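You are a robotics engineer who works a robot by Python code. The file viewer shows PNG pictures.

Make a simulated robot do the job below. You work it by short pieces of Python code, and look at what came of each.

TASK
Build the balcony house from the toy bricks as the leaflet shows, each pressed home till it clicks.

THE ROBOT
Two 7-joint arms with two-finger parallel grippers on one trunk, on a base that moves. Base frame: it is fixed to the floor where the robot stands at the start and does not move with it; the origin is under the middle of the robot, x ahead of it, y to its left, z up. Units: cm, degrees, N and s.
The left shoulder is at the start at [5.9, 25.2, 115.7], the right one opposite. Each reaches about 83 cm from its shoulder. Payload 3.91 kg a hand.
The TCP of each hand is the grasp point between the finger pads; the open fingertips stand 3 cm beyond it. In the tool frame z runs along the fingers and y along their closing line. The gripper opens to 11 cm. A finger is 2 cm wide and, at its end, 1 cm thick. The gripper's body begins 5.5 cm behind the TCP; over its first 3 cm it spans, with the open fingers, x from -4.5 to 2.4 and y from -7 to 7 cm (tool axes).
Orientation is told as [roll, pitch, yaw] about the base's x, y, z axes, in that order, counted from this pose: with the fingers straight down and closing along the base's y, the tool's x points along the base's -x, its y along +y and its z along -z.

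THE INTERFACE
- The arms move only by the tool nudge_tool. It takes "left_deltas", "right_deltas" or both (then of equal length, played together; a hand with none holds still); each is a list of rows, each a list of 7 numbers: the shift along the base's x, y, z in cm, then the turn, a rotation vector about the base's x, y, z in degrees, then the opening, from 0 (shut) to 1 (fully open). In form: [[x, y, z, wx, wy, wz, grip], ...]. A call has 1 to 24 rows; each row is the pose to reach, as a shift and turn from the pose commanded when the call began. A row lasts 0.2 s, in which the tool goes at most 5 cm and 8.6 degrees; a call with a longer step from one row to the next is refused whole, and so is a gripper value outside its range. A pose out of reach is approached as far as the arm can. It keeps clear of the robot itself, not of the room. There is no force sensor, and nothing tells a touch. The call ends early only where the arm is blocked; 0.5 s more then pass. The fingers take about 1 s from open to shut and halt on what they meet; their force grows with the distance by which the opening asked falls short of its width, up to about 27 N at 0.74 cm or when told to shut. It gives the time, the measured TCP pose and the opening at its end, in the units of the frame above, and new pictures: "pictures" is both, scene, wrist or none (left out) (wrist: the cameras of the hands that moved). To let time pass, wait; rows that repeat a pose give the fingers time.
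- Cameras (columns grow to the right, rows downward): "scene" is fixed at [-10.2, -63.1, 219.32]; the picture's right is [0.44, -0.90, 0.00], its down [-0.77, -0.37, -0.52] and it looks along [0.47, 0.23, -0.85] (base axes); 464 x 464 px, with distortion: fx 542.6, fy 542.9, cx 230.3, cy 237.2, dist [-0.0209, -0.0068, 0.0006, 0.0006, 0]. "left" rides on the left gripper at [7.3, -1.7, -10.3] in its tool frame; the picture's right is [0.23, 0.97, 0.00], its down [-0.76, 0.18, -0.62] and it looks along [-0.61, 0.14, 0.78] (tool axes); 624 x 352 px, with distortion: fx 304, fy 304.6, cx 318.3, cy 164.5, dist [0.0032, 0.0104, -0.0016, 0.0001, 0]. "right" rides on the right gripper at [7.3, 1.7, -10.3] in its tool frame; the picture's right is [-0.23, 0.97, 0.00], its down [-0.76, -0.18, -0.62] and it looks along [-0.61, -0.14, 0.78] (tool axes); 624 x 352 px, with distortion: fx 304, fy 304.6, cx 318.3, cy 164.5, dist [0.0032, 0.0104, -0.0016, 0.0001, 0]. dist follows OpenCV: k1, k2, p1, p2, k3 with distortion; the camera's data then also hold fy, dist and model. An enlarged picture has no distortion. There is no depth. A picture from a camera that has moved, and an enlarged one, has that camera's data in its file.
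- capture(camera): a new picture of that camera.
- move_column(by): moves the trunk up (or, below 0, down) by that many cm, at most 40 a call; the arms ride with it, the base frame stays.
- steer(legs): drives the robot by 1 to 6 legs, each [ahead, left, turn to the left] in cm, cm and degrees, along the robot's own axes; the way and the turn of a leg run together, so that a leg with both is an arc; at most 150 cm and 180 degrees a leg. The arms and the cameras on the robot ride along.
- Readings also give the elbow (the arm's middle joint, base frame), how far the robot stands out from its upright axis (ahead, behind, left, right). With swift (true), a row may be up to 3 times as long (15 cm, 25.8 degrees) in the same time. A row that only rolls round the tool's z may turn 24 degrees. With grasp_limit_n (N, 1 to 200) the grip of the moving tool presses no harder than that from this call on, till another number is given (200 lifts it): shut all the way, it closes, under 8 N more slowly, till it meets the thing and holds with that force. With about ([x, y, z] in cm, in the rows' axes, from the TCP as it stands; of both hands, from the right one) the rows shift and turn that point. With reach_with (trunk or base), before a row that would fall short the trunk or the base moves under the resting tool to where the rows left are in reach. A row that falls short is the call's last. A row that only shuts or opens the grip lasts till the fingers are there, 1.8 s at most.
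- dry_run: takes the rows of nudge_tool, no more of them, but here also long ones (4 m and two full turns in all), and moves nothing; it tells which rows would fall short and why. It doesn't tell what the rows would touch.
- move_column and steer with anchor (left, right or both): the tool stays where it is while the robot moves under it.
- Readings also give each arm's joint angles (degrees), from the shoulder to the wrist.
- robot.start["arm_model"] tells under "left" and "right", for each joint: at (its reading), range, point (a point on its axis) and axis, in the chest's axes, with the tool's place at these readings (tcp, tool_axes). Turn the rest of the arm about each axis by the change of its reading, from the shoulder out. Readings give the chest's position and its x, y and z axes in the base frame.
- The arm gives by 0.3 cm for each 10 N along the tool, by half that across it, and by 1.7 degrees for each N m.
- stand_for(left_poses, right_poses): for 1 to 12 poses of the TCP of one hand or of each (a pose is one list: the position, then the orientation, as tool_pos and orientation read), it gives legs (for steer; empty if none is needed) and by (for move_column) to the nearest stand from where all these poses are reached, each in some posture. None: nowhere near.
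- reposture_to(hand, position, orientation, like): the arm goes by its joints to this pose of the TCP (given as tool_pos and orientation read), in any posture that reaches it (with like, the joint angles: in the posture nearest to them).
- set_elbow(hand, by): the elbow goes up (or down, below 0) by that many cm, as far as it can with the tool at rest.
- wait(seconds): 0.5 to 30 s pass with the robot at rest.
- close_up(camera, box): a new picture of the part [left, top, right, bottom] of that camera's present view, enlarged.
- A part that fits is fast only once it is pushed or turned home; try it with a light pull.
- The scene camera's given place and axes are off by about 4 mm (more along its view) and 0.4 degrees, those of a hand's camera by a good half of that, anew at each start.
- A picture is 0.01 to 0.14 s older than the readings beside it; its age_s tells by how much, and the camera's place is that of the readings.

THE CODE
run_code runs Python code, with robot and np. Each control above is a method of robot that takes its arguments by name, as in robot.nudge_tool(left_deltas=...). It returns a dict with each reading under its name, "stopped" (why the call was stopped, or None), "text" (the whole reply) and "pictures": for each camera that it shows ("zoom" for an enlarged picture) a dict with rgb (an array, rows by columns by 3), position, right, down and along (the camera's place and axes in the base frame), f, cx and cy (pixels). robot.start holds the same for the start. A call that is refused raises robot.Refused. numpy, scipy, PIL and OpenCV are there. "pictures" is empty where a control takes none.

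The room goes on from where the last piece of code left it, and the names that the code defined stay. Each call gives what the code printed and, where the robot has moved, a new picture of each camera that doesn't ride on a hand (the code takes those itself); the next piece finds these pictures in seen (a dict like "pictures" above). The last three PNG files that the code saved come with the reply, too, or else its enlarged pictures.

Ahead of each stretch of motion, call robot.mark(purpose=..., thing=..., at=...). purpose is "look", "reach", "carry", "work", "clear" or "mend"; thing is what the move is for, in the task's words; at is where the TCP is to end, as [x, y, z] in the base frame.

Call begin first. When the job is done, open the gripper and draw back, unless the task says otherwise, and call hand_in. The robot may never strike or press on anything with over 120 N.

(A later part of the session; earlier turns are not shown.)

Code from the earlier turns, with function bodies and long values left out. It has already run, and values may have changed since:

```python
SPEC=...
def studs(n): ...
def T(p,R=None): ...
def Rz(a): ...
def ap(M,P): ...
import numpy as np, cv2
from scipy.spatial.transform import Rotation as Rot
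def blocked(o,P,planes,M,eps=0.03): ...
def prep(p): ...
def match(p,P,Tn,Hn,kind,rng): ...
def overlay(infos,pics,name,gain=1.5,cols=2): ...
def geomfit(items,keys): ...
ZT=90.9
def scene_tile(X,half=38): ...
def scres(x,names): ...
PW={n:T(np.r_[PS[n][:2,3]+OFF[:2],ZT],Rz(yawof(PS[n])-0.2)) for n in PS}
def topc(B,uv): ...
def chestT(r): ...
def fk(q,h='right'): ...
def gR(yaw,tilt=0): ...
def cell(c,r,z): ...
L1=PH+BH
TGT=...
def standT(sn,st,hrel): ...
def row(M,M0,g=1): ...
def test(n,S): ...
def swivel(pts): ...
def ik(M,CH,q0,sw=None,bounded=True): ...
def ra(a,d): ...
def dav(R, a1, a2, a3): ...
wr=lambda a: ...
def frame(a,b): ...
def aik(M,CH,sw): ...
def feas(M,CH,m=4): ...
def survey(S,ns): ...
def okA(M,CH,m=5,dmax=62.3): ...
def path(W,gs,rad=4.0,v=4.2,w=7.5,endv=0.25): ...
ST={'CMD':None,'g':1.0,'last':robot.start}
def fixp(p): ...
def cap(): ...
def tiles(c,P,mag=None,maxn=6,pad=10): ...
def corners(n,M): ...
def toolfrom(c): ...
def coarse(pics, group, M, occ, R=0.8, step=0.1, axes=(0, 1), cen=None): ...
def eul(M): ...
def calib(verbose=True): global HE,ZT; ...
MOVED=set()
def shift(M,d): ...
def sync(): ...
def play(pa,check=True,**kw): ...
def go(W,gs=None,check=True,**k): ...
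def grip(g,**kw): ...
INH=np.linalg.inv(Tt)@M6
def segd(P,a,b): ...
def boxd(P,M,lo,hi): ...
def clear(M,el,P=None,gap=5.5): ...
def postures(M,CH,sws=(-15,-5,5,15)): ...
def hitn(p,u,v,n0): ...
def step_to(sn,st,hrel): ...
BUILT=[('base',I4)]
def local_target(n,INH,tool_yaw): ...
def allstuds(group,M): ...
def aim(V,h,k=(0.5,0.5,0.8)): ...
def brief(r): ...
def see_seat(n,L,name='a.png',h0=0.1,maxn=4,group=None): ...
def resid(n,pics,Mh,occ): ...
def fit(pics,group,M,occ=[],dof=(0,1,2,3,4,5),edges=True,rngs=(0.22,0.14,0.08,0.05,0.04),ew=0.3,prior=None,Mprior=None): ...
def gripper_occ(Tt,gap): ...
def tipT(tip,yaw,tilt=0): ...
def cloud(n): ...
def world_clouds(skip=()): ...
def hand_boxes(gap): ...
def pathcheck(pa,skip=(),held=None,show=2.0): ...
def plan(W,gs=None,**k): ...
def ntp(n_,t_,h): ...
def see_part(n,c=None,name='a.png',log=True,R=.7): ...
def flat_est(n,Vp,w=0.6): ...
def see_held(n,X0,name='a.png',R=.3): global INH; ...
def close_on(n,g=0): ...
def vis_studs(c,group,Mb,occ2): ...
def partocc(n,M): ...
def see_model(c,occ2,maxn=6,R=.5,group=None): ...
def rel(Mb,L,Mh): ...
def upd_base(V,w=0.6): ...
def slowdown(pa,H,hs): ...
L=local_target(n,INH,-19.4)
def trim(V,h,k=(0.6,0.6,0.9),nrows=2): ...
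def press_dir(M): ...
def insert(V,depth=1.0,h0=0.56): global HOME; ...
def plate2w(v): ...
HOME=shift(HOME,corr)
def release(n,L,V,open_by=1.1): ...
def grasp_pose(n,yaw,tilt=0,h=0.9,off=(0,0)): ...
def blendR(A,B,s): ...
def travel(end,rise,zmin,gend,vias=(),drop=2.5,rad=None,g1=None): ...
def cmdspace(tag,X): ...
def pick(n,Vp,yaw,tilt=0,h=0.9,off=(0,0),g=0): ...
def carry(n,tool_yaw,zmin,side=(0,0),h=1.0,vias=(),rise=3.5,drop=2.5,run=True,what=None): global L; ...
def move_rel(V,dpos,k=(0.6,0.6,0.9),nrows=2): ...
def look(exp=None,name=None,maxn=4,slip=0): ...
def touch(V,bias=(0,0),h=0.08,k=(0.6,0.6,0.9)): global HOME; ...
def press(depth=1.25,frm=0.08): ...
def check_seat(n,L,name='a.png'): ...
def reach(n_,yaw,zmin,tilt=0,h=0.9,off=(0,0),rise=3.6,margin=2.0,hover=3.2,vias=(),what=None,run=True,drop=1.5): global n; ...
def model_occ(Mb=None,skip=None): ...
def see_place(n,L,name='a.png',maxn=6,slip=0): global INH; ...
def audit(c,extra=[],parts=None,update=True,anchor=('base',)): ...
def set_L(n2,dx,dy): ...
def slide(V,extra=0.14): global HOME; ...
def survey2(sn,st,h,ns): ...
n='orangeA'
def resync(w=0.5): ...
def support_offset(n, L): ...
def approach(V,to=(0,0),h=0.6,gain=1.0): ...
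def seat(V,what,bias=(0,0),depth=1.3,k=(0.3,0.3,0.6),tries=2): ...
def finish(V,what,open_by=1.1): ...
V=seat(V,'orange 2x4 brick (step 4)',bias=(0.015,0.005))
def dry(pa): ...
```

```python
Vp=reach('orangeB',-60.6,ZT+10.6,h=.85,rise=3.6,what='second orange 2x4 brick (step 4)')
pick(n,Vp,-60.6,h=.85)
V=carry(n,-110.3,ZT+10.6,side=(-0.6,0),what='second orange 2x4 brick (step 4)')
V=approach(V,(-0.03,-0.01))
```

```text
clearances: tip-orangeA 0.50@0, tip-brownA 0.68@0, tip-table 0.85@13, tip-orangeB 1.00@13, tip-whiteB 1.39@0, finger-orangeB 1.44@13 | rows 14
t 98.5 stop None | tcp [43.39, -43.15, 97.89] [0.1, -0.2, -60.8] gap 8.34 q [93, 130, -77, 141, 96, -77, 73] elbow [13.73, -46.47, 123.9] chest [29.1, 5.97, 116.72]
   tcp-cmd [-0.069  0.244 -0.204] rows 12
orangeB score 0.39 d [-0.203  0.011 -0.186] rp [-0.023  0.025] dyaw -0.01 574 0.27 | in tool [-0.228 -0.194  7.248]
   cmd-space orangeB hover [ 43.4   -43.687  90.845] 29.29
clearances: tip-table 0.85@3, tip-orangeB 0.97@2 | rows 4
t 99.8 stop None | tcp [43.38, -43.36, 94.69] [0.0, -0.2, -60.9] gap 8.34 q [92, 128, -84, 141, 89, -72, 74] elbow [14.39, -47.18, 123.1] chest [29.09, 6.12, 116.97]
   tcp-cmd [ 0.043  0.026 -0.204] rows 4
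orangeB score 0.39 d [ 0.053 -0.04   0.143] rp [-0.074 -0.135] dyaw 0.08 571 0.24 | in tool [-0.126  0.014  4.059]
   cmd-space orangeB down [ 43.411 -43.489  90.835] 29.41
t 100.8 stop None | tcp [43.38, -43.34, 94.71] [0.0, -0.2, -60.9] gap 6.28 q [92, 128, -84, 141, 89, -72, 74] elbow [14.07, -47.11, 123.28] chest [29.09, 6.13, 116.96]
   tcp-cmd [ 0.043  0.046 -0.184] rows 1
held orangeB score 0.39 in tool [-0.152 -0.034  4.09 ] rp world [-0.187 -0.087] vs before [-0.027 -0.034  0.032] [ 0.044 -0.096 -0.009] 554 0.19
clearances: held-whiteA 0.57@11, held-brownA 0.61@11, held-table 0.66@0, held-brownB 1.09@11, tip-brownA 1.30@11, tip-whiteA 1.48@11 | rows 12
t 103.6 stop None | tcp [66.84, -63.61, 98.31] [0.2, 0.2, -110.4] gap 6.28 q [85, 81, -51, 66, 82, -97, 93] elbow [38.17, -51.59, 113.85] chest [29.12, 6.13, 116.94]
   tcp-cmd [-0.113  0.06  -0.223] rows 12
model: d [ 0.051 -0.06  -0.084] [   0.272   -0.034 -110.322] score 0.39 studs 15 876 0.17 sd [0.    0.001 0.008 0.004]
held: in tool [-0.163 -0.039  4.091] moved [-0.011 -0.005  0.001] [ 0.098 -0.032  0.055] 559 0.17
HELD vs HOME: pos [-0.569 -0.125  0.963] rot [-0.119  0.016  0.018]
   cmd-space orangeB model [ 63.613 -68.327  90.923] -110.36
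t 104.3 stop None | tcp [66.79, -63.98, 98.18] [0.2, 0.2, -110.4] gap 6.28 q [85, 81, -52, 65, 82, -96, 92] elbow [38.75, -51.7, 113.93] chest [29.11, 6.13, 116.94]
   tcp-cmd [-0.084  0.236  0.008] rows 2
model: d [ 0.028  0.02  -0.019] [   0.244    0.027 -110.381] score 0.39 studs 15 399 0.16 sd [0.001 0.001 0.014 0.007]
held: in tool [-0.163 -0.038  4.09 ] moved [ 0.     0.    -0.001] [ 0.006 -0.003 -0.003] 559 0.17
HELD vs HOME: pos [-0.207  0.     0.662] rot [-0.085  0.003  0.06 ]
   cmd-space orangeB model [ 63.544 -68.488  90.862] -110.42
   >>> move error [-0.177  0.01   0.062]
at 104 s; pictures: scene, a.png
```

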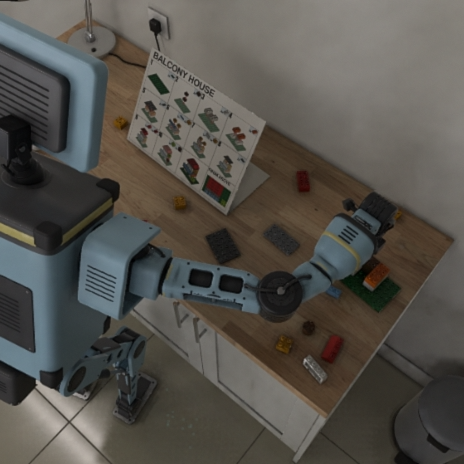

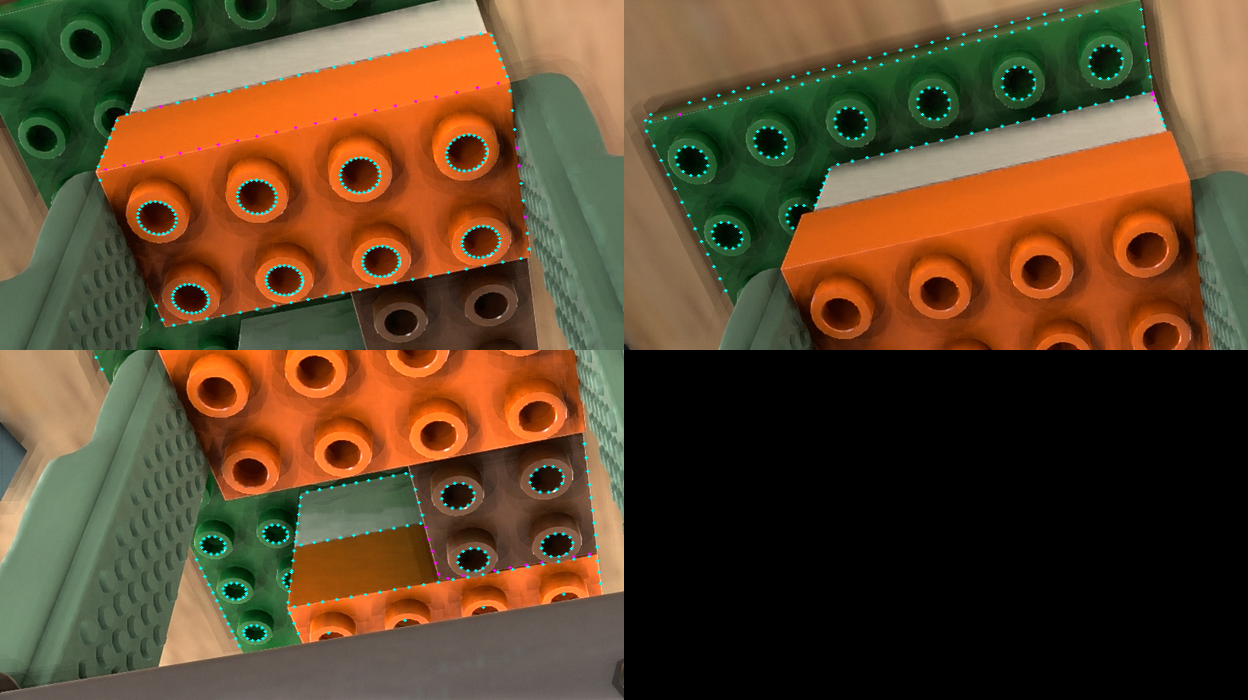

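```python
V=seat(V,'second orange 2x4 brick (step 4)',bias=(0.025,-0.008))
finish(V,'second orange 2x4 brick (step 4)')
```

```text
t 105.1 stop None | tcp [66.89, -64.22, 97.78] [0.5, 0.1, -110.4] gap 6.28 q [85, 81, -51, 64, 82, -96, 91] elbow [38.33, -51.32, 114.21] chest [29.13, 5.97, 116.89]
   tcp-cmd [0.104 0.21  0.191] rows 3
model: d [-0.082 -0.015  0.148] [   0.188    0.118 -110.375] score 0.39 studs 16 430 0.16 sd [0.001 0.002 0.014 0.008]
held: in tool [-0.164 -0.04   4.092] moved [-0.002 -0.001  0.002] [ 0.031 -0.009  0.017] 559 0.17
HELD vs HOME: pos [0.051 0.131 0.423] rot [0.145 0.014 0.08 ]
   cmd-space orangeB model [ 63.406 -68.409  90.526] -110.49
   >>> move error [0.026 0.139 0.343]
not entered: slide
t 105.9 stop None | tcp [66.6, -64.16, 97.91] [0.4, 0.1, -110.4] gap 6.28 q [84, 81, -51, 64, 82, -96, 92] elbow [38.21, -51.48, 113.94] chest [29.14, 5.96, 116.88]
   tcp-cmd [-0.029  0.176  0.321] rows 3
model: d [-0.137  0.077 -0.013] [   0.168    0.069 -110.012] score 0.39 studs 16 422 0.15 sd [0.001 0.002 0.014 0.007]
held: in tool [-0.165 -0.039  4.092] moved [-0.001  0.    -0.   ] [-0.005 -0.009 -0.003] 558 0.17
HELD vs HOME: pos [0.042 0.126 0.414] rot [ 0.093 -0.003 -0.334]
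   cmd-space orangeB model [ 63.282 -68.35   90.532] -110.08
not entered: slide
t 106.7 stop None | tcp [66.51, -64.19, 97.88] [0.4, 0.1, -110.4] gap 6.28 q [84, 82, -51, 65, 83, -95, 92] elbow [38.35, -51.62, 114.0] chest [29.14, 5.97, 116.88]
   tcp-cmd [0.039 0.065 0.291] rows 3
model: d [-0.238  0.028  0.033] [   0.117    0.079 -109.791] score 0.39 studs 16 422 0.15 sd [0.001 0.002 0.013 0.007]
held: in tool [-0.164 -0.039  4.09 ] moved [ 0.001 -0.    -0.001] [-0.001  0.008 -0.003] 558 0.17
HELD vs HOME: pos [0.032 0.123 0.416] rot [ 0.14  -0.025 -0.573]
   cmd-space orangeB model [ 63.139 -68.29   90.53 ] -109.83
NOT ENTERED
Traceback (most recent call last):
  File "code90", line 3, in <module>
    finish(V,'second orange 2x4 brick (step 4)')
    ~~~~~~^^^^^^^^^^^^^^^^^^^^^^^^^^^^^^^^^^^^^^
  File "code87", line 15, in finish
    assert V['pos'][2]<0.045 and abs(V['rot'][:2]).max()<0.8,'not home'
           ^^^^^^^^^^^^^^^^^^^^^^^^^^^^^^^^^^^^^^^^^^^^^^^^^
AssertionError: not home
at 107 s; pictures: scene, a.png
```

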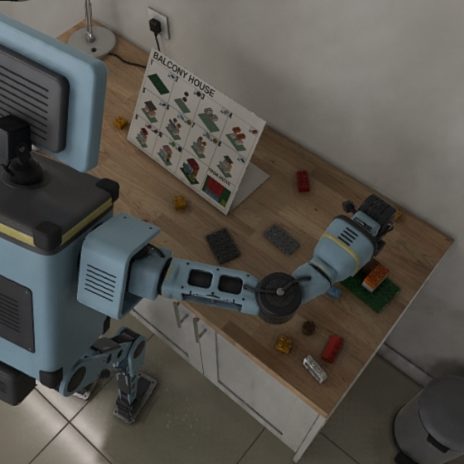

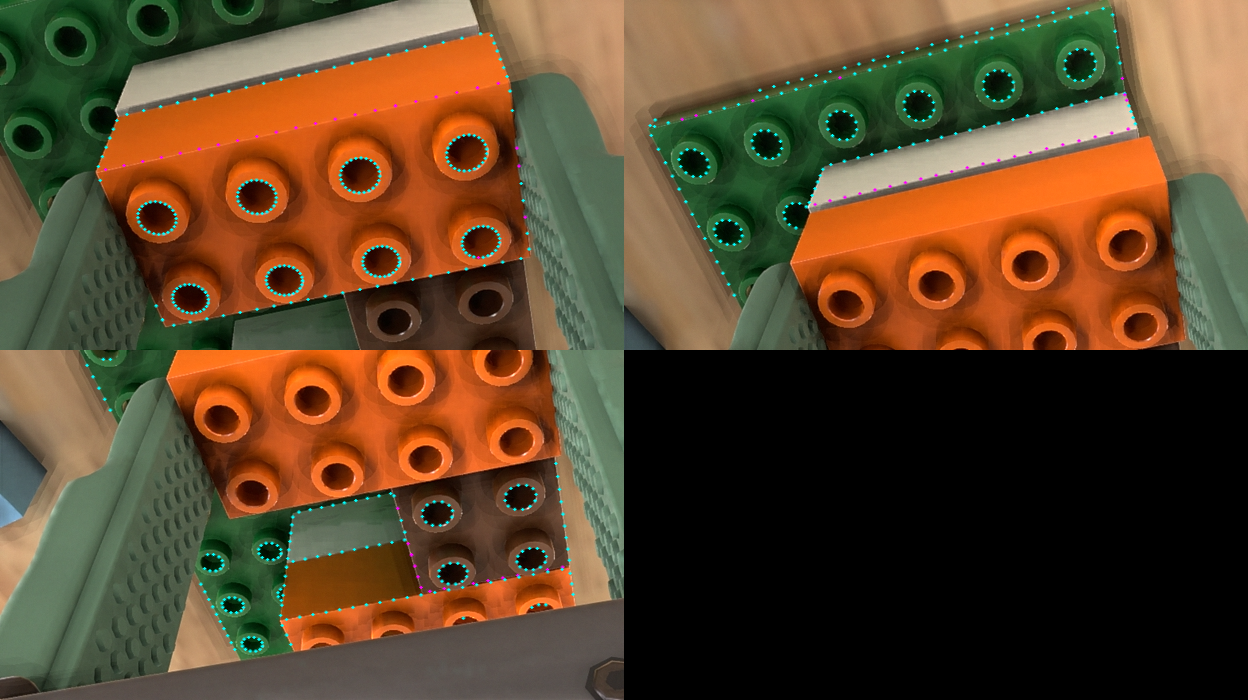

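```python
def hop(V,bias=(0,0),gain=0.6):
    e=(np.array(bias)-V['pos'][:2])*gain; M=shift(HOME,plate2w([*e,0]))
    R=Rz(-V['rot'][2]*.7); c0=V['Mh'][:3,3]; M=T(c0-R@c0,R)@M
    play([(shift(HOME,[0,0,0.45]),ST['g']),(shift(M,[0,0,0.62]),ST['g'])],check=False)
    return look()
robot.mark(purpose='mend',thing='second orange 2x4 brick (step 4): centre it on the studs',at=HOME[:3,3].tolist())
V=hop(V,(0.015,-0.008),gain=0.5)
```

```text
t 107.5 stop None | tcp [66.42, -64.22, 98.09] [0.3, 0.1, -110.3] gap 6.28 q [84, 82, -51, 65, 82, -96, 92] elbow [38.35, -51.62, 114.0] chest [29.17, 5.92, 116.87]
   tcp-cmd [ 0.008  0.004 -0.039] rows 2
model: d [-0.006  0.044 -0.022] [   0.212    0.016 -109.679] score 0.39 studs 16 427 0.19 sd [0.001 0.002 0.018 0.01 ]
held: in tool [-0.164 -0.039  4.09 ] moved [ 0.     0.    -0.001] [-0.008  0.001 -0.003] 558 0.16
HELD vs HOME: pos [0.033 0.094 0.645] rot [-0.045 -0.022 -0.526]
   cmd-space orangeB model [ 63.142 -68.293  90.836] -109.48
at 107 s; pictures: scene, a.png
```

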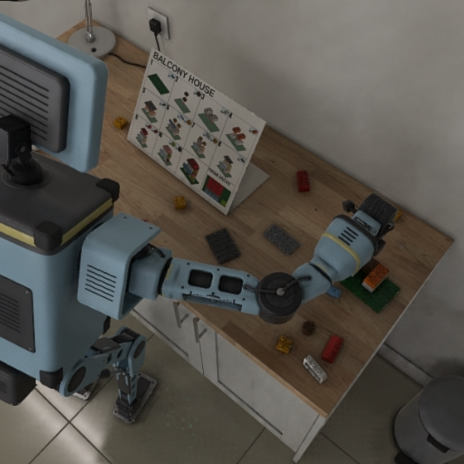

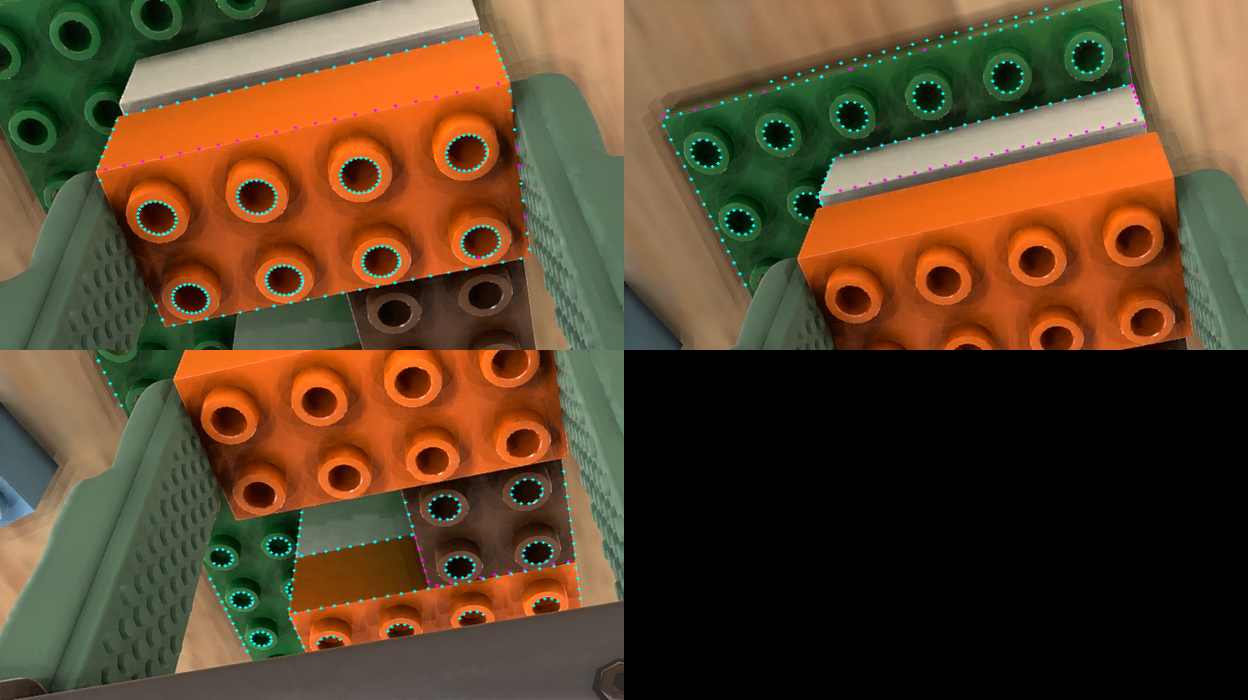

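```python
def seat(V,what,bias=(0,0),depth=1.3,k=(0.3,0.3,0.8),tries=0):
    robot.mark(purpose='work',thing=what+': seat and press home',at=aim(V,0)[:3,3].tolist())
    touch(V,bias,k=k); V=look(np.array([*bias,0.08]))
    for _ in range(tries):
        if V['pos'][2]<0.345: break
        print('not entered: hop'); robot.mark(purpose='mend',thing=what+': centre it on the studs',at=HOME[:3,3].tolist())
        V=hop(V,bias); touch(V,bias,k=k); V=look(np.array([*bias,0.08]))
    if V['pos'][2]<0.345:
        robot.mark(purpose='work',thing=what+': press home',at=HOME[:3,3].tolist())
        press(depth); V=look(slip=.3)
    else: print('NOT ENTERED')
    return V
V=seat(V,'second orange 2x4 brick (step 4)',bias=(0.005,-0.015),k=(.3,.3,1.0))
finish(V,'second orange 2x4 brick (step 4)')
```

```text
t 108.3 stop None | tcp [66.25, -64.03, 97.82] [0.5, 0.1, -109.6] gap 6.28 q [83, 82, -51, 66, 83, -95, 92] elbow [38.03, -51.71, 114.12] chest [29.13, 5.96, 116.89]
   tcp-cmd [-0.069  0.133  0.257] rows 3
model: d [-0.082  0.063 -0.048] [   0.149    0.131 -109.783] score 0.38 studs 15 422 0.17 sd [0.001 0.002 0.016 0.008]
held: in tool [-0.164 -0.039  4.09 ] moved [-0.    -0.     0.001] [-0.01  -0.    -0.003] 557 0.16
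HELD vs HOME: pos [ 0.012 -0.119  0.421] rot [0.278 0.028 0.321]
   cmd-space orangeB model [ 63.207 -68.302  90.505] -109.79
   >>> move error [ 0.007 -0.104  0.341]
NOT ENTERED
Traceback (most recent call last):
  File "code92", line 15, in <module>
    finish(V,'second orange 2x4 brick (step 4)')
    ~~~~~~^^^^^^^^^^^^^^^^^^^^^^^^^^^^^^^^^^^^^^
  File "code87", line 15, in finish
    assert V['pos'][2]<0.045 and abs(V['rot'][:2]).max()<0.8,'not home'
           ^^^^^^^^^^^^^^^^^^^^^^^^^^^^^^^^^^^^^^^^^^^^^^^^^
AssertionError: not home
at 108 s; pictures: scene, a.png
```

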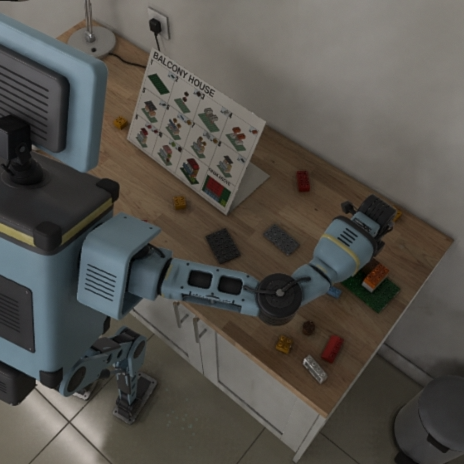

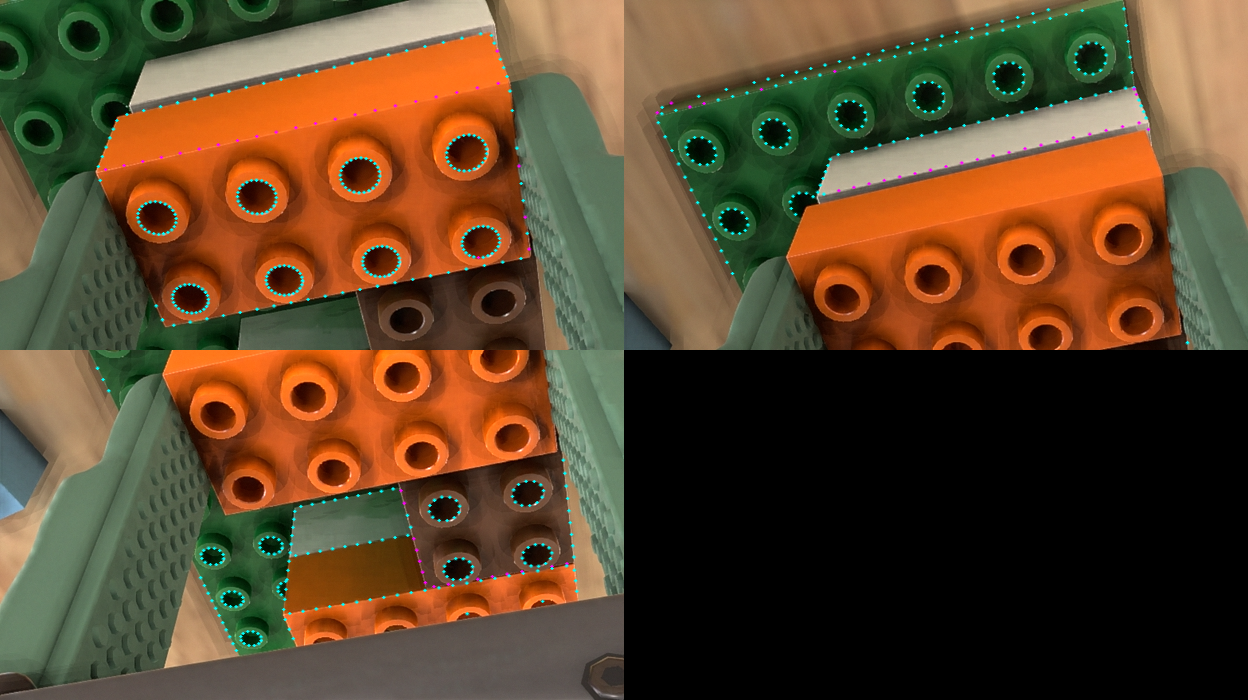

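```python
def slide(V,bias=(0,0),extra=0.08):
    global HOME
    e=np.array(bias)-V['pos'][:2]; m=np.linalg.norm(e); d=plate2w([*(e*(1+extra/m)),0]); d[2]=0
    H0=HOME; HOME=shift(H0,d*(m*.8)/(m+extra)); g=ST['g']
    play([(shift(H0,[0,0,0.42]),g),(shift(H0,.55*d+[0,0,0.40]),g),(shift(H0,d+[0,0,0.34]),g),(shift(HOME,[0,0,0.08]),g)],check=False)
    return look()
robot.mark(purpose='mend',thing='second orange 2x4 brick (step 4): centre it on the studs',at=HOME[:3,3].tolist())
V=slide(V,(0.0,-0.014))
```

```text
t 109.2 stop None | tcp [66.42, -64.15, 97.85] [0.4, 0.1, -109.5] gap 6.28 q [83, 82, -51, 65, 83, -95, 91] elbow [37.74, -51.66, 114.32] chest [29.17, 5.95, 116.89]
   tcp-cmd [0.019 0.032 0.287] rows 4
model: d [ 0.081 -0.118 -0.042] [   0.287    0.138 -109.501] score 0.38 studs 16 415 0.14 sd [0.001 0.001 0.013 0.007]
held: in tool [-0.163 -0.038  4.09 ] moved [0.    0.001 0.   ] [0.001 0.006 0.004] 557 0.17
HELD vs HOME: pos [ 0.053 -0.013  0.343] rot [0.094 0.051 0.049]
   cmd-space orangeB model [ 63.232 -68.265  90.58 ] -109.53
at 109 s; pictures: scene, a.png
```

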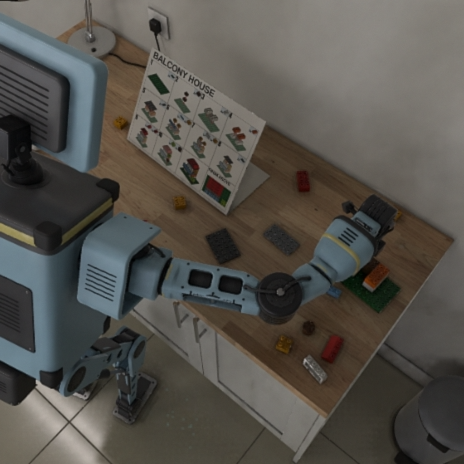

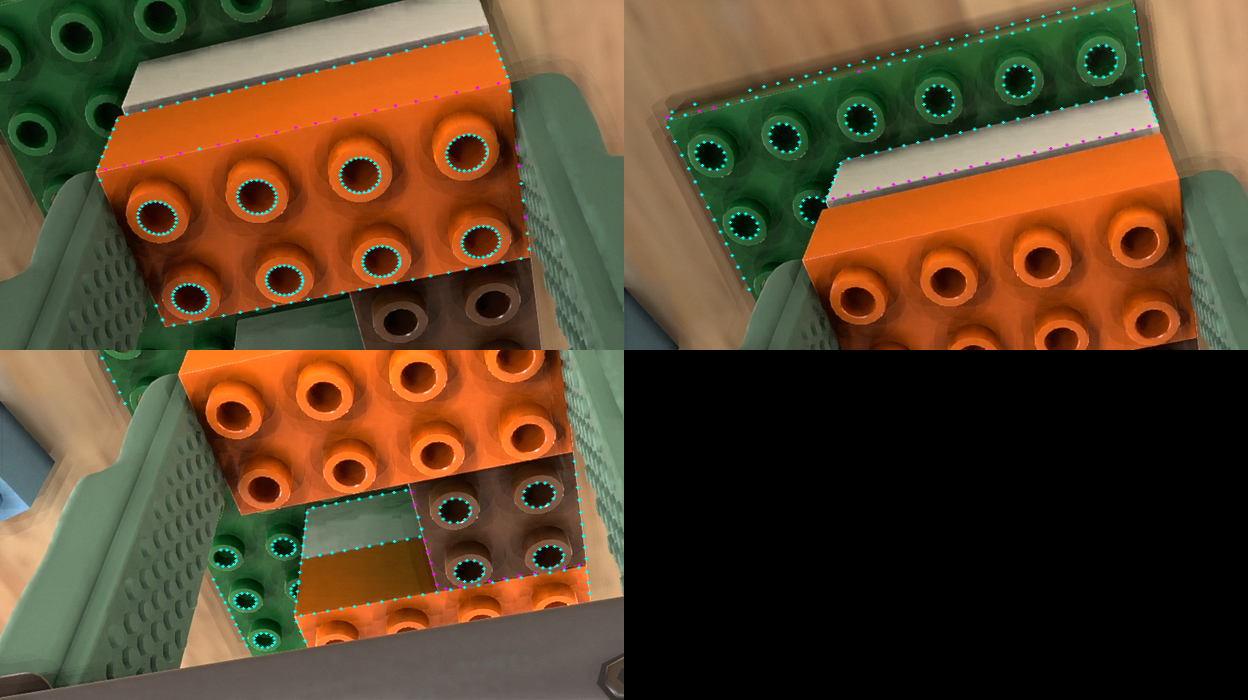

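```python
robot.mark(purpose='work',thing='second orange 2x4 brick (step 4): press home',at=HOME[:3,3].tolist())
press(1.3); V=look(slip=.3)
finish(V,'second orange 2x4 brick (step 4)')
Mb_=audit(cap())
```

```text
t 110.3 stop None | tcp [66.42, -64.19, 97.47] [0.9, -0.1, -109.6] gap 6.28 q [82, 82, -51, 65, 83, -94, 91] elbow [38.29, -51.68, 113.97] chest [29.04, 6.3, 116.97]
   tcp-cmd [ 0.017 -0.009  1.287] rows 4
model: d [ 0.009 -0.04   0.003] [   0.102   -0.028 -109.488] score 0.39 studs 15 792 0.17 sd [0.001 0.001 0.01  0.006]
held: in tool [-0.167 -0.043  4.08 ] moved [-0.003 -0.004 -0.011] [ 0.175 -0.1    0.033] 489 0.18
HELD vs HOME: pos [ 0.035 -0.014 -0.018] rot [ 0.359 -0.185 -0.057]
   cmd-space orangeB model [ 63.213 -68.275  89.572] -109.45
t 111.8 stop None | tcp [66.48, -64.27, 97.78] [0.3, 0.0, -109.5] gap 7.44 q [83, 82, -51, 65, 83, -95, 91] elbow [38.29, -51.68, 113.97] chest [29.06, 6.01, 116.89]
   tcp-cmd [ 0.079 -0.088  0.362] rows 5
model: d [-0.109  0.031 -0.032] [   0.135    0.038 -109.55 ] score 0.39 studs 17 422 0.17 sd [0.001 0.002 0.015 0.008]
SEAT orangeB pos [ 0.019 -0.009  0.002] rot [ 0.373 -0.076 -0.018] 572 0.12
anchor [  -0.051    0.105 -109.565] 13 0.2 [0.001 0.001 0.002 0.015 0.02  0.005]
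  brownA   studs 4 top [0.009 0.016 0.01 ] rot [-0.389  0.17  -0.021] 0.12 sd z 0.004
  orangeB  studs 8 top [ 0.013 -0.039  0.005] rot [ 0.545 -0.117 -0.009] 0.13 sd z 0.001
at 112 s; pictures: scene, a.png
```

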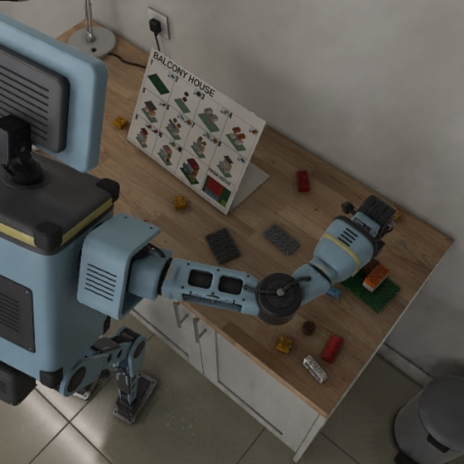

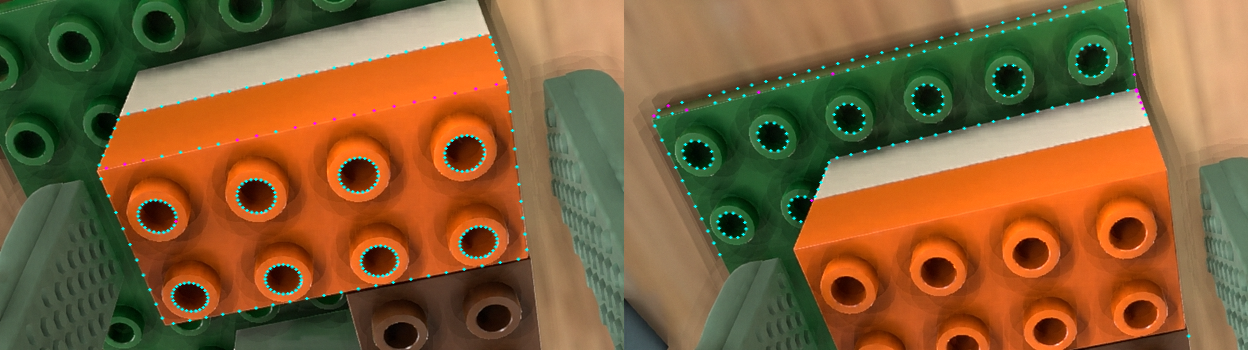

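```python
set_L('orangeB',0.015,-0.028); set_L('brownA',0.009,0.025)
calib()
Vp=reach('greyA',-19,ZT+10.6,h=.12,rise=3.6,hover=2.4,what='grey 3x6 plate (step 5)')
```

```text
cam in tool [  7.36    1.867 -10.322] rot(tool) [-0.144  0.255  0.11 ] ZT 90.863 scene [-0.021 -1.152 -0.434  0.148  0.107 -0.022] chi 0.84 
sd [0.035 0.042 0.095 0.058 0.069 0.083 0.098 0.05  0.044 0.069 0.131 0.126 0.128]
clearances: tip-table 0.12@17, tip-orangeB 0.47@0, tip-greyA 0.71@17, tip-brownA 0.90@0, tip-whiteA 1.36@0, finger-orangeB 1.50@0 | rows 18
t 115.4 stop None | tcp [65.74, -43.09, 96.52] [0.0, -0.4, -19.2] gap 10.85 q [75, 86, -50, 109, 88, -92, 42] elbow [35.85, -52.3, 114.64] chest [29.07, 6.02, 116.9]
   tcp-cmd [ 0.163  0.097 -0.063] rows 16
greyA score 0.4 d [-0.086  0.056  0.033] rp [-0.184  0.105] dyaw -0.10 1191 0.27 | in tool [ 0.071 -0.045  5.703]
at 115 s; pictures: scene, a.png
```

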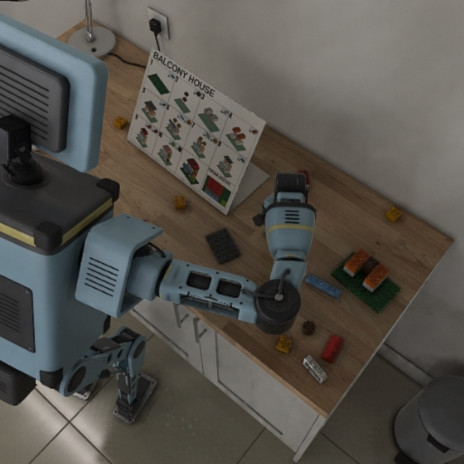

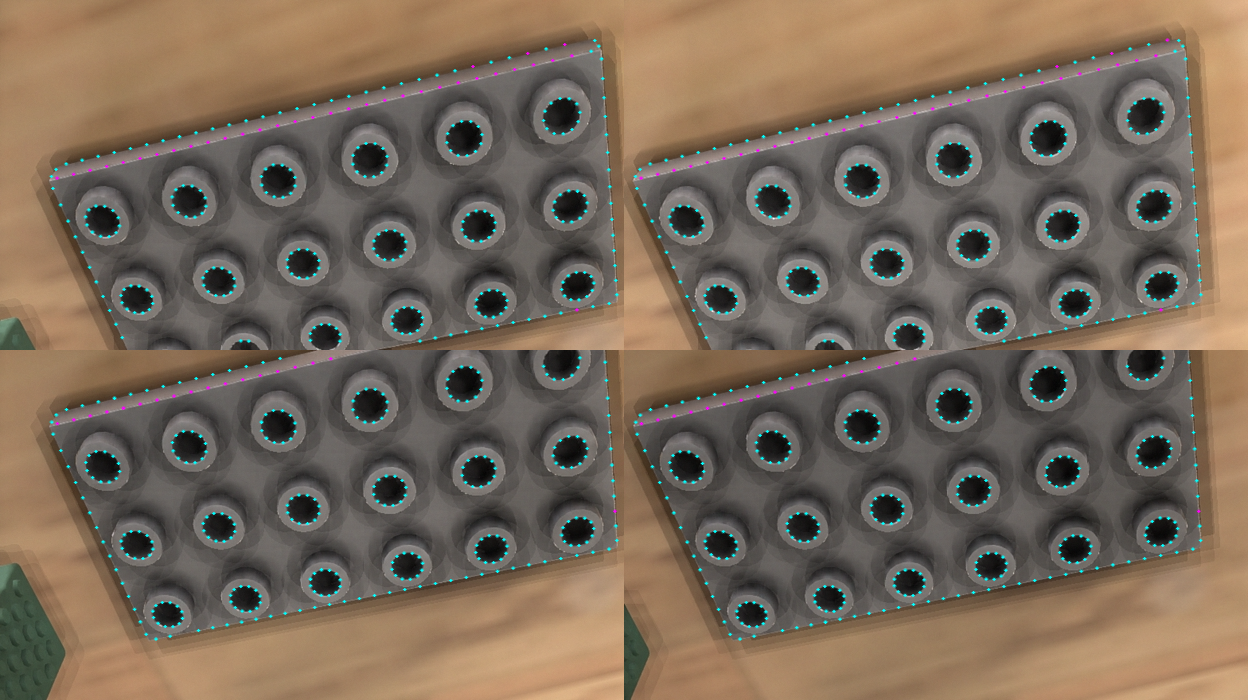

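```python
TIPZ=3.15
def pick(n,Vp,yaw,tilt=0,h=0.9,off=(0,0),g=0):
    PW[n]=flat_est(n,Vp); Gp,w=grasp_pose(n,yaw,tilt,h,off); Xe=np.linalg.inv(Gp)@PW[n]
    zrel=(ST['CMD']@Vp['X'])[2,3]-ZT; Gp=shift(Gp,[0,0,0.7*zrel])
    pa=plan([Gp],v=1.8); pathcheck(pa,show=1.0); play(pa,check=False)
    Vq=see_part(n,log=False,name=None,R=.4); X=Vq['X']; print('   expected in tool',Xe[:3,3])
    assert np.abs(X[:3,3]-Xe[:3,3]).max()<0.45,'not where expected'
    if h<0.4: assert X[2,3]-TIPZ<0.27,'too high for a plate'
    grip(g); X0=X.copy(); X0[1,3]=Xe[1,3] if abs(off[0])+abs(off[1]) else 0
    see_held(n,X0); MOVED.add(n)
pick(n,Vp,-19,h=.08)
```

```text
clearances: tip-table 0.09@3, tip-greyA 0.71@2 | rows 4
t 116.5 stop None | tcp [65.53, -43.16, 94.03] [0.0, -0.4, -19.1] gap 10.85 q [72, 86, -51, 109, 86, -88, 42] elbow [36.01, -52.22, 114.24] chest [29.07, 6.01, 116.9]
   tcp-cmd [ 0.004 -0.006 -0.075] rows 4
greyA score 0.4 d [ 0.043 -0.117 -0.054] rp [-0.098  0.079] dyaw 0.05 920 0.25 | in tool [-0.094  0.003  3.244]
   expected in tool [0.   0.   3.23]
t 117.6 stop None | tcp [65.52, -43.15, 94.05] [0.0, -0.4, -19.1] gap 9.48 q [72, 86, -51, 109, 86, -88, 42] elbow [36.01, -52.22, 114.24] chest [29.06, 6.01, 116.9]
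   tcp-cmd [-0.006  0.004 -0.055] rows 1
held greyA score 0.4 in tool [-0.104 -0.016  3.264] rp world [-0.069  0.087] vs before [-0.01  -0.016  0.021] [-0.002 -0.021  0.002] 980 0.21
at 118 s; pictures: scene, a.png
```

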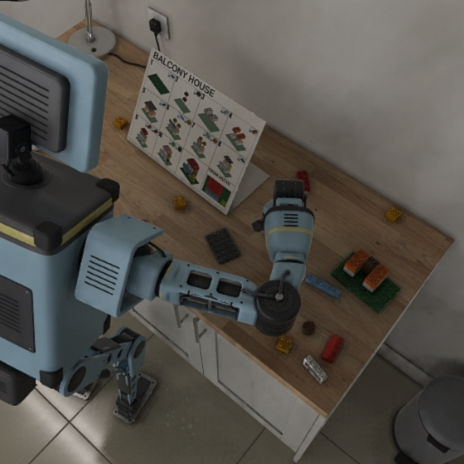

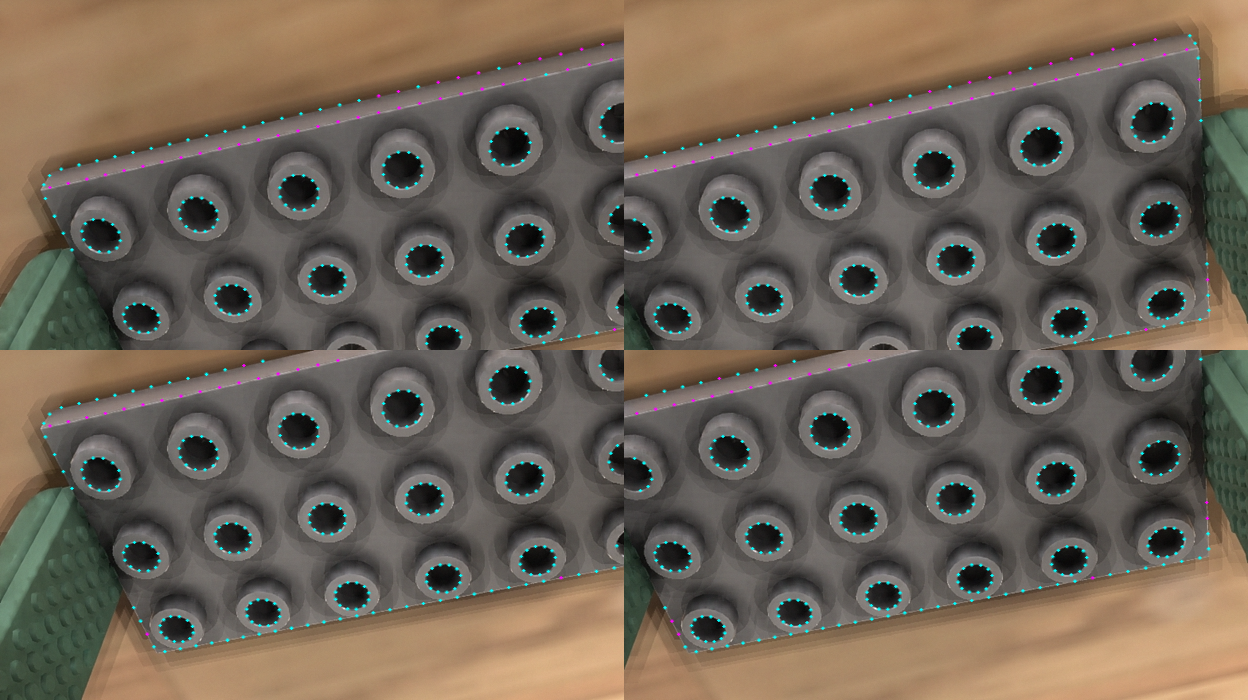

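```python
def seat(V,what,bias=(0,0),depth=1.3,k=(0.3,0.3,0.7),tries=2,zin=0.355,do_press=True):
    robot.mark(purpose='work',thing=what+': seat and press home',at=aim(V,0)[:3,3].tolist())
    touch(V,bias,k=k); V=look(np.array([*bias,0.08]))
    ent=lambda V: V['pos'][2]<zin and np.abs(V['pos'][:2]-bias).max()<0.08
    for _ in range(tries):
        if ent(V) or np.linalg.norm(V['pos'][:2]-bias)<0.06: break
        print('not entered: slide'); V=slide(V,bias)
    if ent(V):
        if do_press: press(depth); V=look(slip=.3)
    else: print('NOT ENTERED')
    return V
V=carry(n,-109.5,ZT+10.6,what='grey 3x6 plate (step 5)')
b=support_offset(n,L); print('support',b)
V=approach(V,b,h=0.58)
```

```text
clearances: held-brownA 0.57@15, held-orangeA 0.57@15, held-table 0.70@0, tip-orangeA 0.74@15, tip-brownA 0.79@15, tip-table 0.83@0 | rows 16
t 121.3 stop None | tcp [63.11, -68.74, 99.63] [0.1, -0.5, -109.7] gap 9.48 q [78, 83, -40, 58, 78, -99, 82] elbow [37.65, -51.67, 114.11] chest [29.07, 6.02, 116.9]
   tcp-cmd [0.113 0.203 0.026] rows 16
model: d [ 0.149  0.003 -0.015] [   0.075    0.168 -109.5  ] score 0.35 studs 20 676 0.24 sd [0.001 0.002 0.009 0.005]
held: in tool [-0.106 -0.019  3.263] moved [-0.002 -0.003 -0.001] [0.012 0.    0.006] 987 0.14
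HELD vs HOME: pos [-0.082 -0.023  0.996] rot [ 0.081 -0.185 -0.137]
   cmd-space greyA model [ 63.196 -68.363  90.867] -109.41
support [0.011 0.014]
t 122.0 stop None | tcp [63.14, -68.93, 99.2] [0.1, -0.5, -109.6] gap 9.48 q [77, 82, -40, 58, 79, -98, 82] elbow [37.66, -51.94, 114.18] chest [29.06, 6.01, 116.9]
   tcp-cmd [0.137 0.117 0.012] rows 2
model: d [0.036 0.111 0.02 ] [   0.032    0.112 -109.56 ] score 0.37 studs 19 650 0.26 sd [0.001 0.002 0.009 0.005]
held: in tool [-0.106 -0.019  3.263] moved [ 0.  0. -0.] [-0.005  0.007  0.004] 990 0.13
HELD vs HOME: pos [-0.052  0.004  0.579] rot [ 0.078 -0.213 -0.118]
   cmd-space greyA model [ 63.187 -68.412  90.87 ] -109.32
   >>> move error [-0.063 -0.01  -0.001]
at 122 s; pictures: scene, a.png
```

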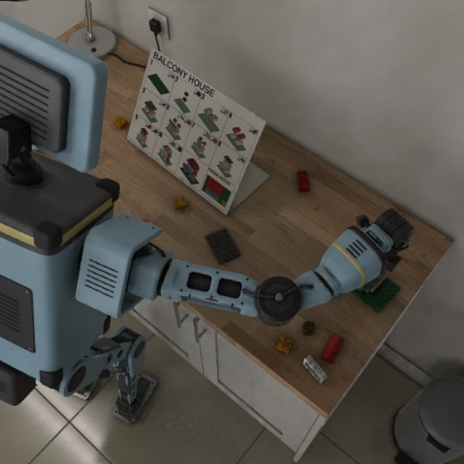

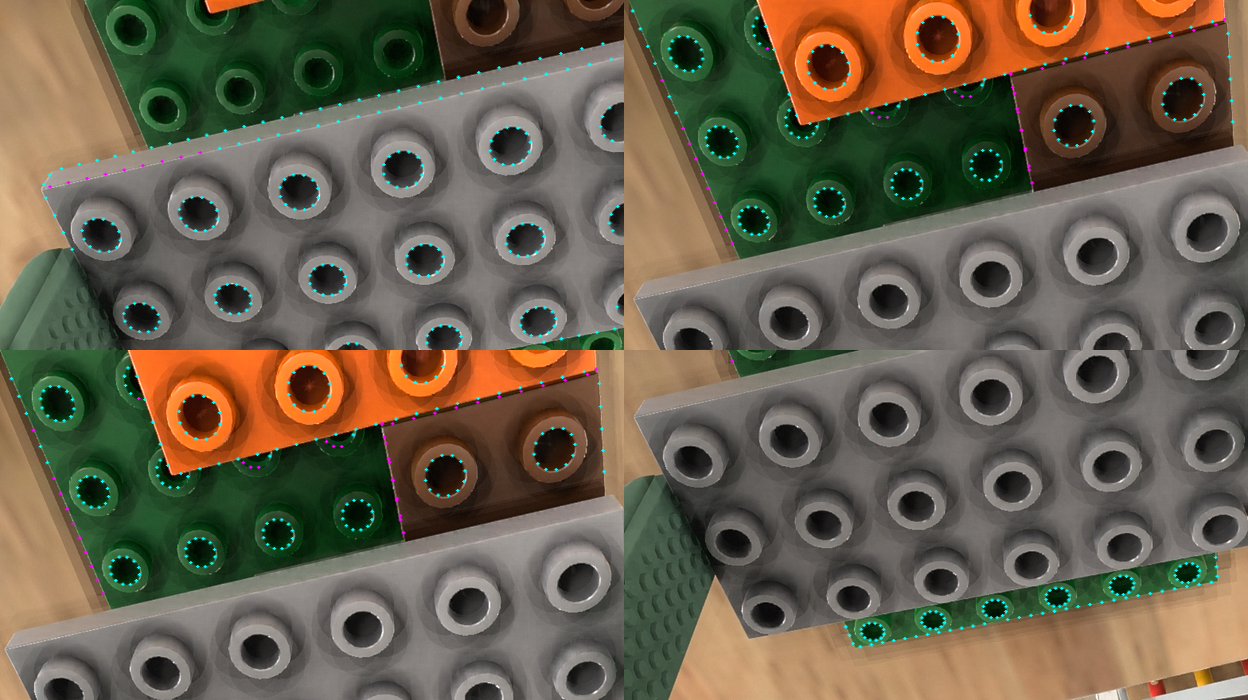

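```python
robot.mark(purpose='work',thing='grey 3x6 plate (step 5): seat and press home',at=aim(V,0)[:3,3].tolist())
touch(V,(-0.015,0.012),k=(.3,.3,.5)); V=look()
```

```text
t 123.1 stop None | tcp [63.0, -68.91, 98.98] [0.3, -0.1, -109.5] gap 9.48 q [76, 83, -40, 57, 80, -98, 81] elbow [37.43, -51.88, 114.03] chest [29.04, 6.06, 116.9]
   tcp-cmd [0.001 0.177 0.292] rows 3
model: d [-0.173 -0.096 -0.085] [   0.056    0.041 -109.455] score 0.34 studs 20 648 0.23 sd [0.001 0.002 0.007 0.005]
held: in tool [-0.106 -0.018  3.263] moved [-0.  0. -0.] [-0.005 -0.002 -0.004] 975 0.15
HELD vs HOME: pos [0.013 0.011 0.327] rot [0.275 0.12  0.05 ]
   cmd-space greyA model [ 63.174 -68.403  90.619] -109.42
at 123 s; pictures: scene, a.png
```

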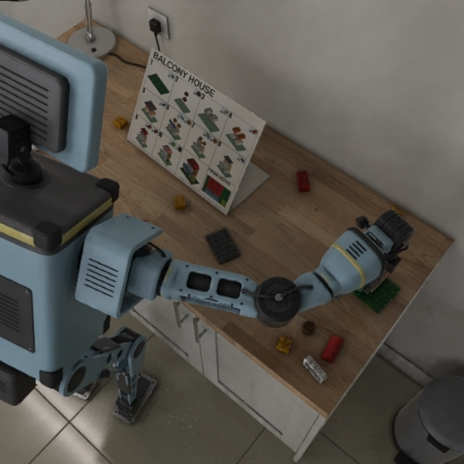

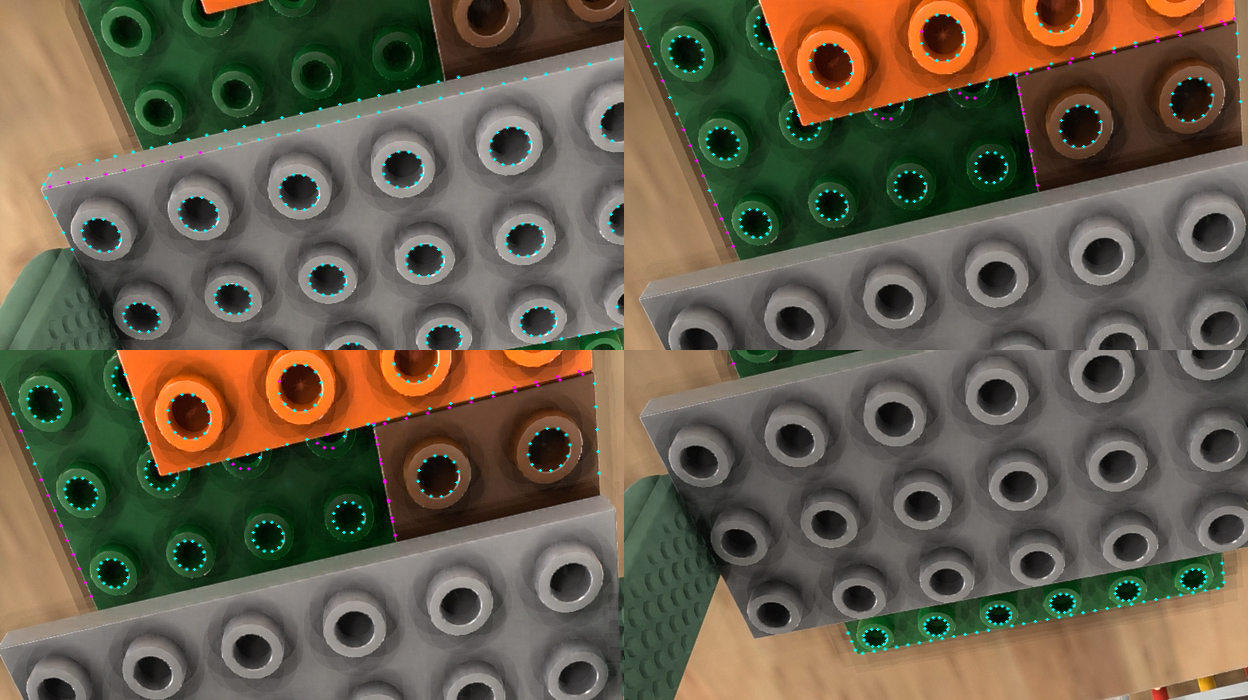

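```python
def press(depth=1.3,frm=0.08,lean=(0,0),lean0=(0,0)):
    d=press_dir(HOME); m=max(2,int(np.ceil((depth+frm)/0.36))); c0=(HOME@INH)[:3,3]; rows=[]
    for u in (np.arange(1,m+1)/m)**0.85:
        rv=np.array(lean0)+(np.array(lean)-np.array(lean0))*u
        R=Rot.from_rotvec(np.radians(plate2w([*rv,0]))).as_matrix()
        rows.append((shift(T(c0-R@c0,R)@HOME,d*(-frm+(depth+frm)*u)),ST['g']))
    play(rows,check=False)
def release(n,L,V,open_by=1.1):
    C=ST['CMD']; z0=HOME[2,3]-C[2,3]; m=max(2,int(np.ceil(z0/0.4))); g=ST['g']
    rows=[(T(C[:3,3]+(HOME[:3,3]-C[:3,3])*s*.95,blendR(C,HOME,s)),g) for s in (np.arange(1,m+1)/m)**0.8]
    go_=min(1,(ST['last']['right_finger_gap']+0.1+open_by)/11.02)
    play(rows+[(rows[-1][0],go_)],check=False); BUILT.append((n,L)); upd_base(V)
press(1.3,lean=(-1.4,0)); V=look(slip=.3)
```

```text
t 124.2 stop None | tcp [63.04, -68.93, 98.46] [-0.4, -0.5, -109.5] gap 9.54 q [77, 82, -40, 56, 78, -98, 81] elbow [37.68, -51.61, 113.59] chest [28.9, 6.22, 116.99]
   tcp-cmd [-0.033  0.185  1.153] rows 4
model: d [ 0.019  0.091 -0.074] [   0.138    0.154 -109.535] score 0.39 studs 17 627 0.28 sd [0.001 0.002 0.009 0.005]
held: in tool [-0.108 -0.017  3.005] moved [-0.003  0.002 -0.258] [-3.015 -0.377 -0.003] 959 0.14
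HELD vs HOME: pos [0.012 0.027 0.13 ] rot [ 2.55  -0.524 -0.037]
   cmd-space greyA model [ 63.122 -68.366  89.699] -109.32
at 124 s; pictures: scene, a.png
```

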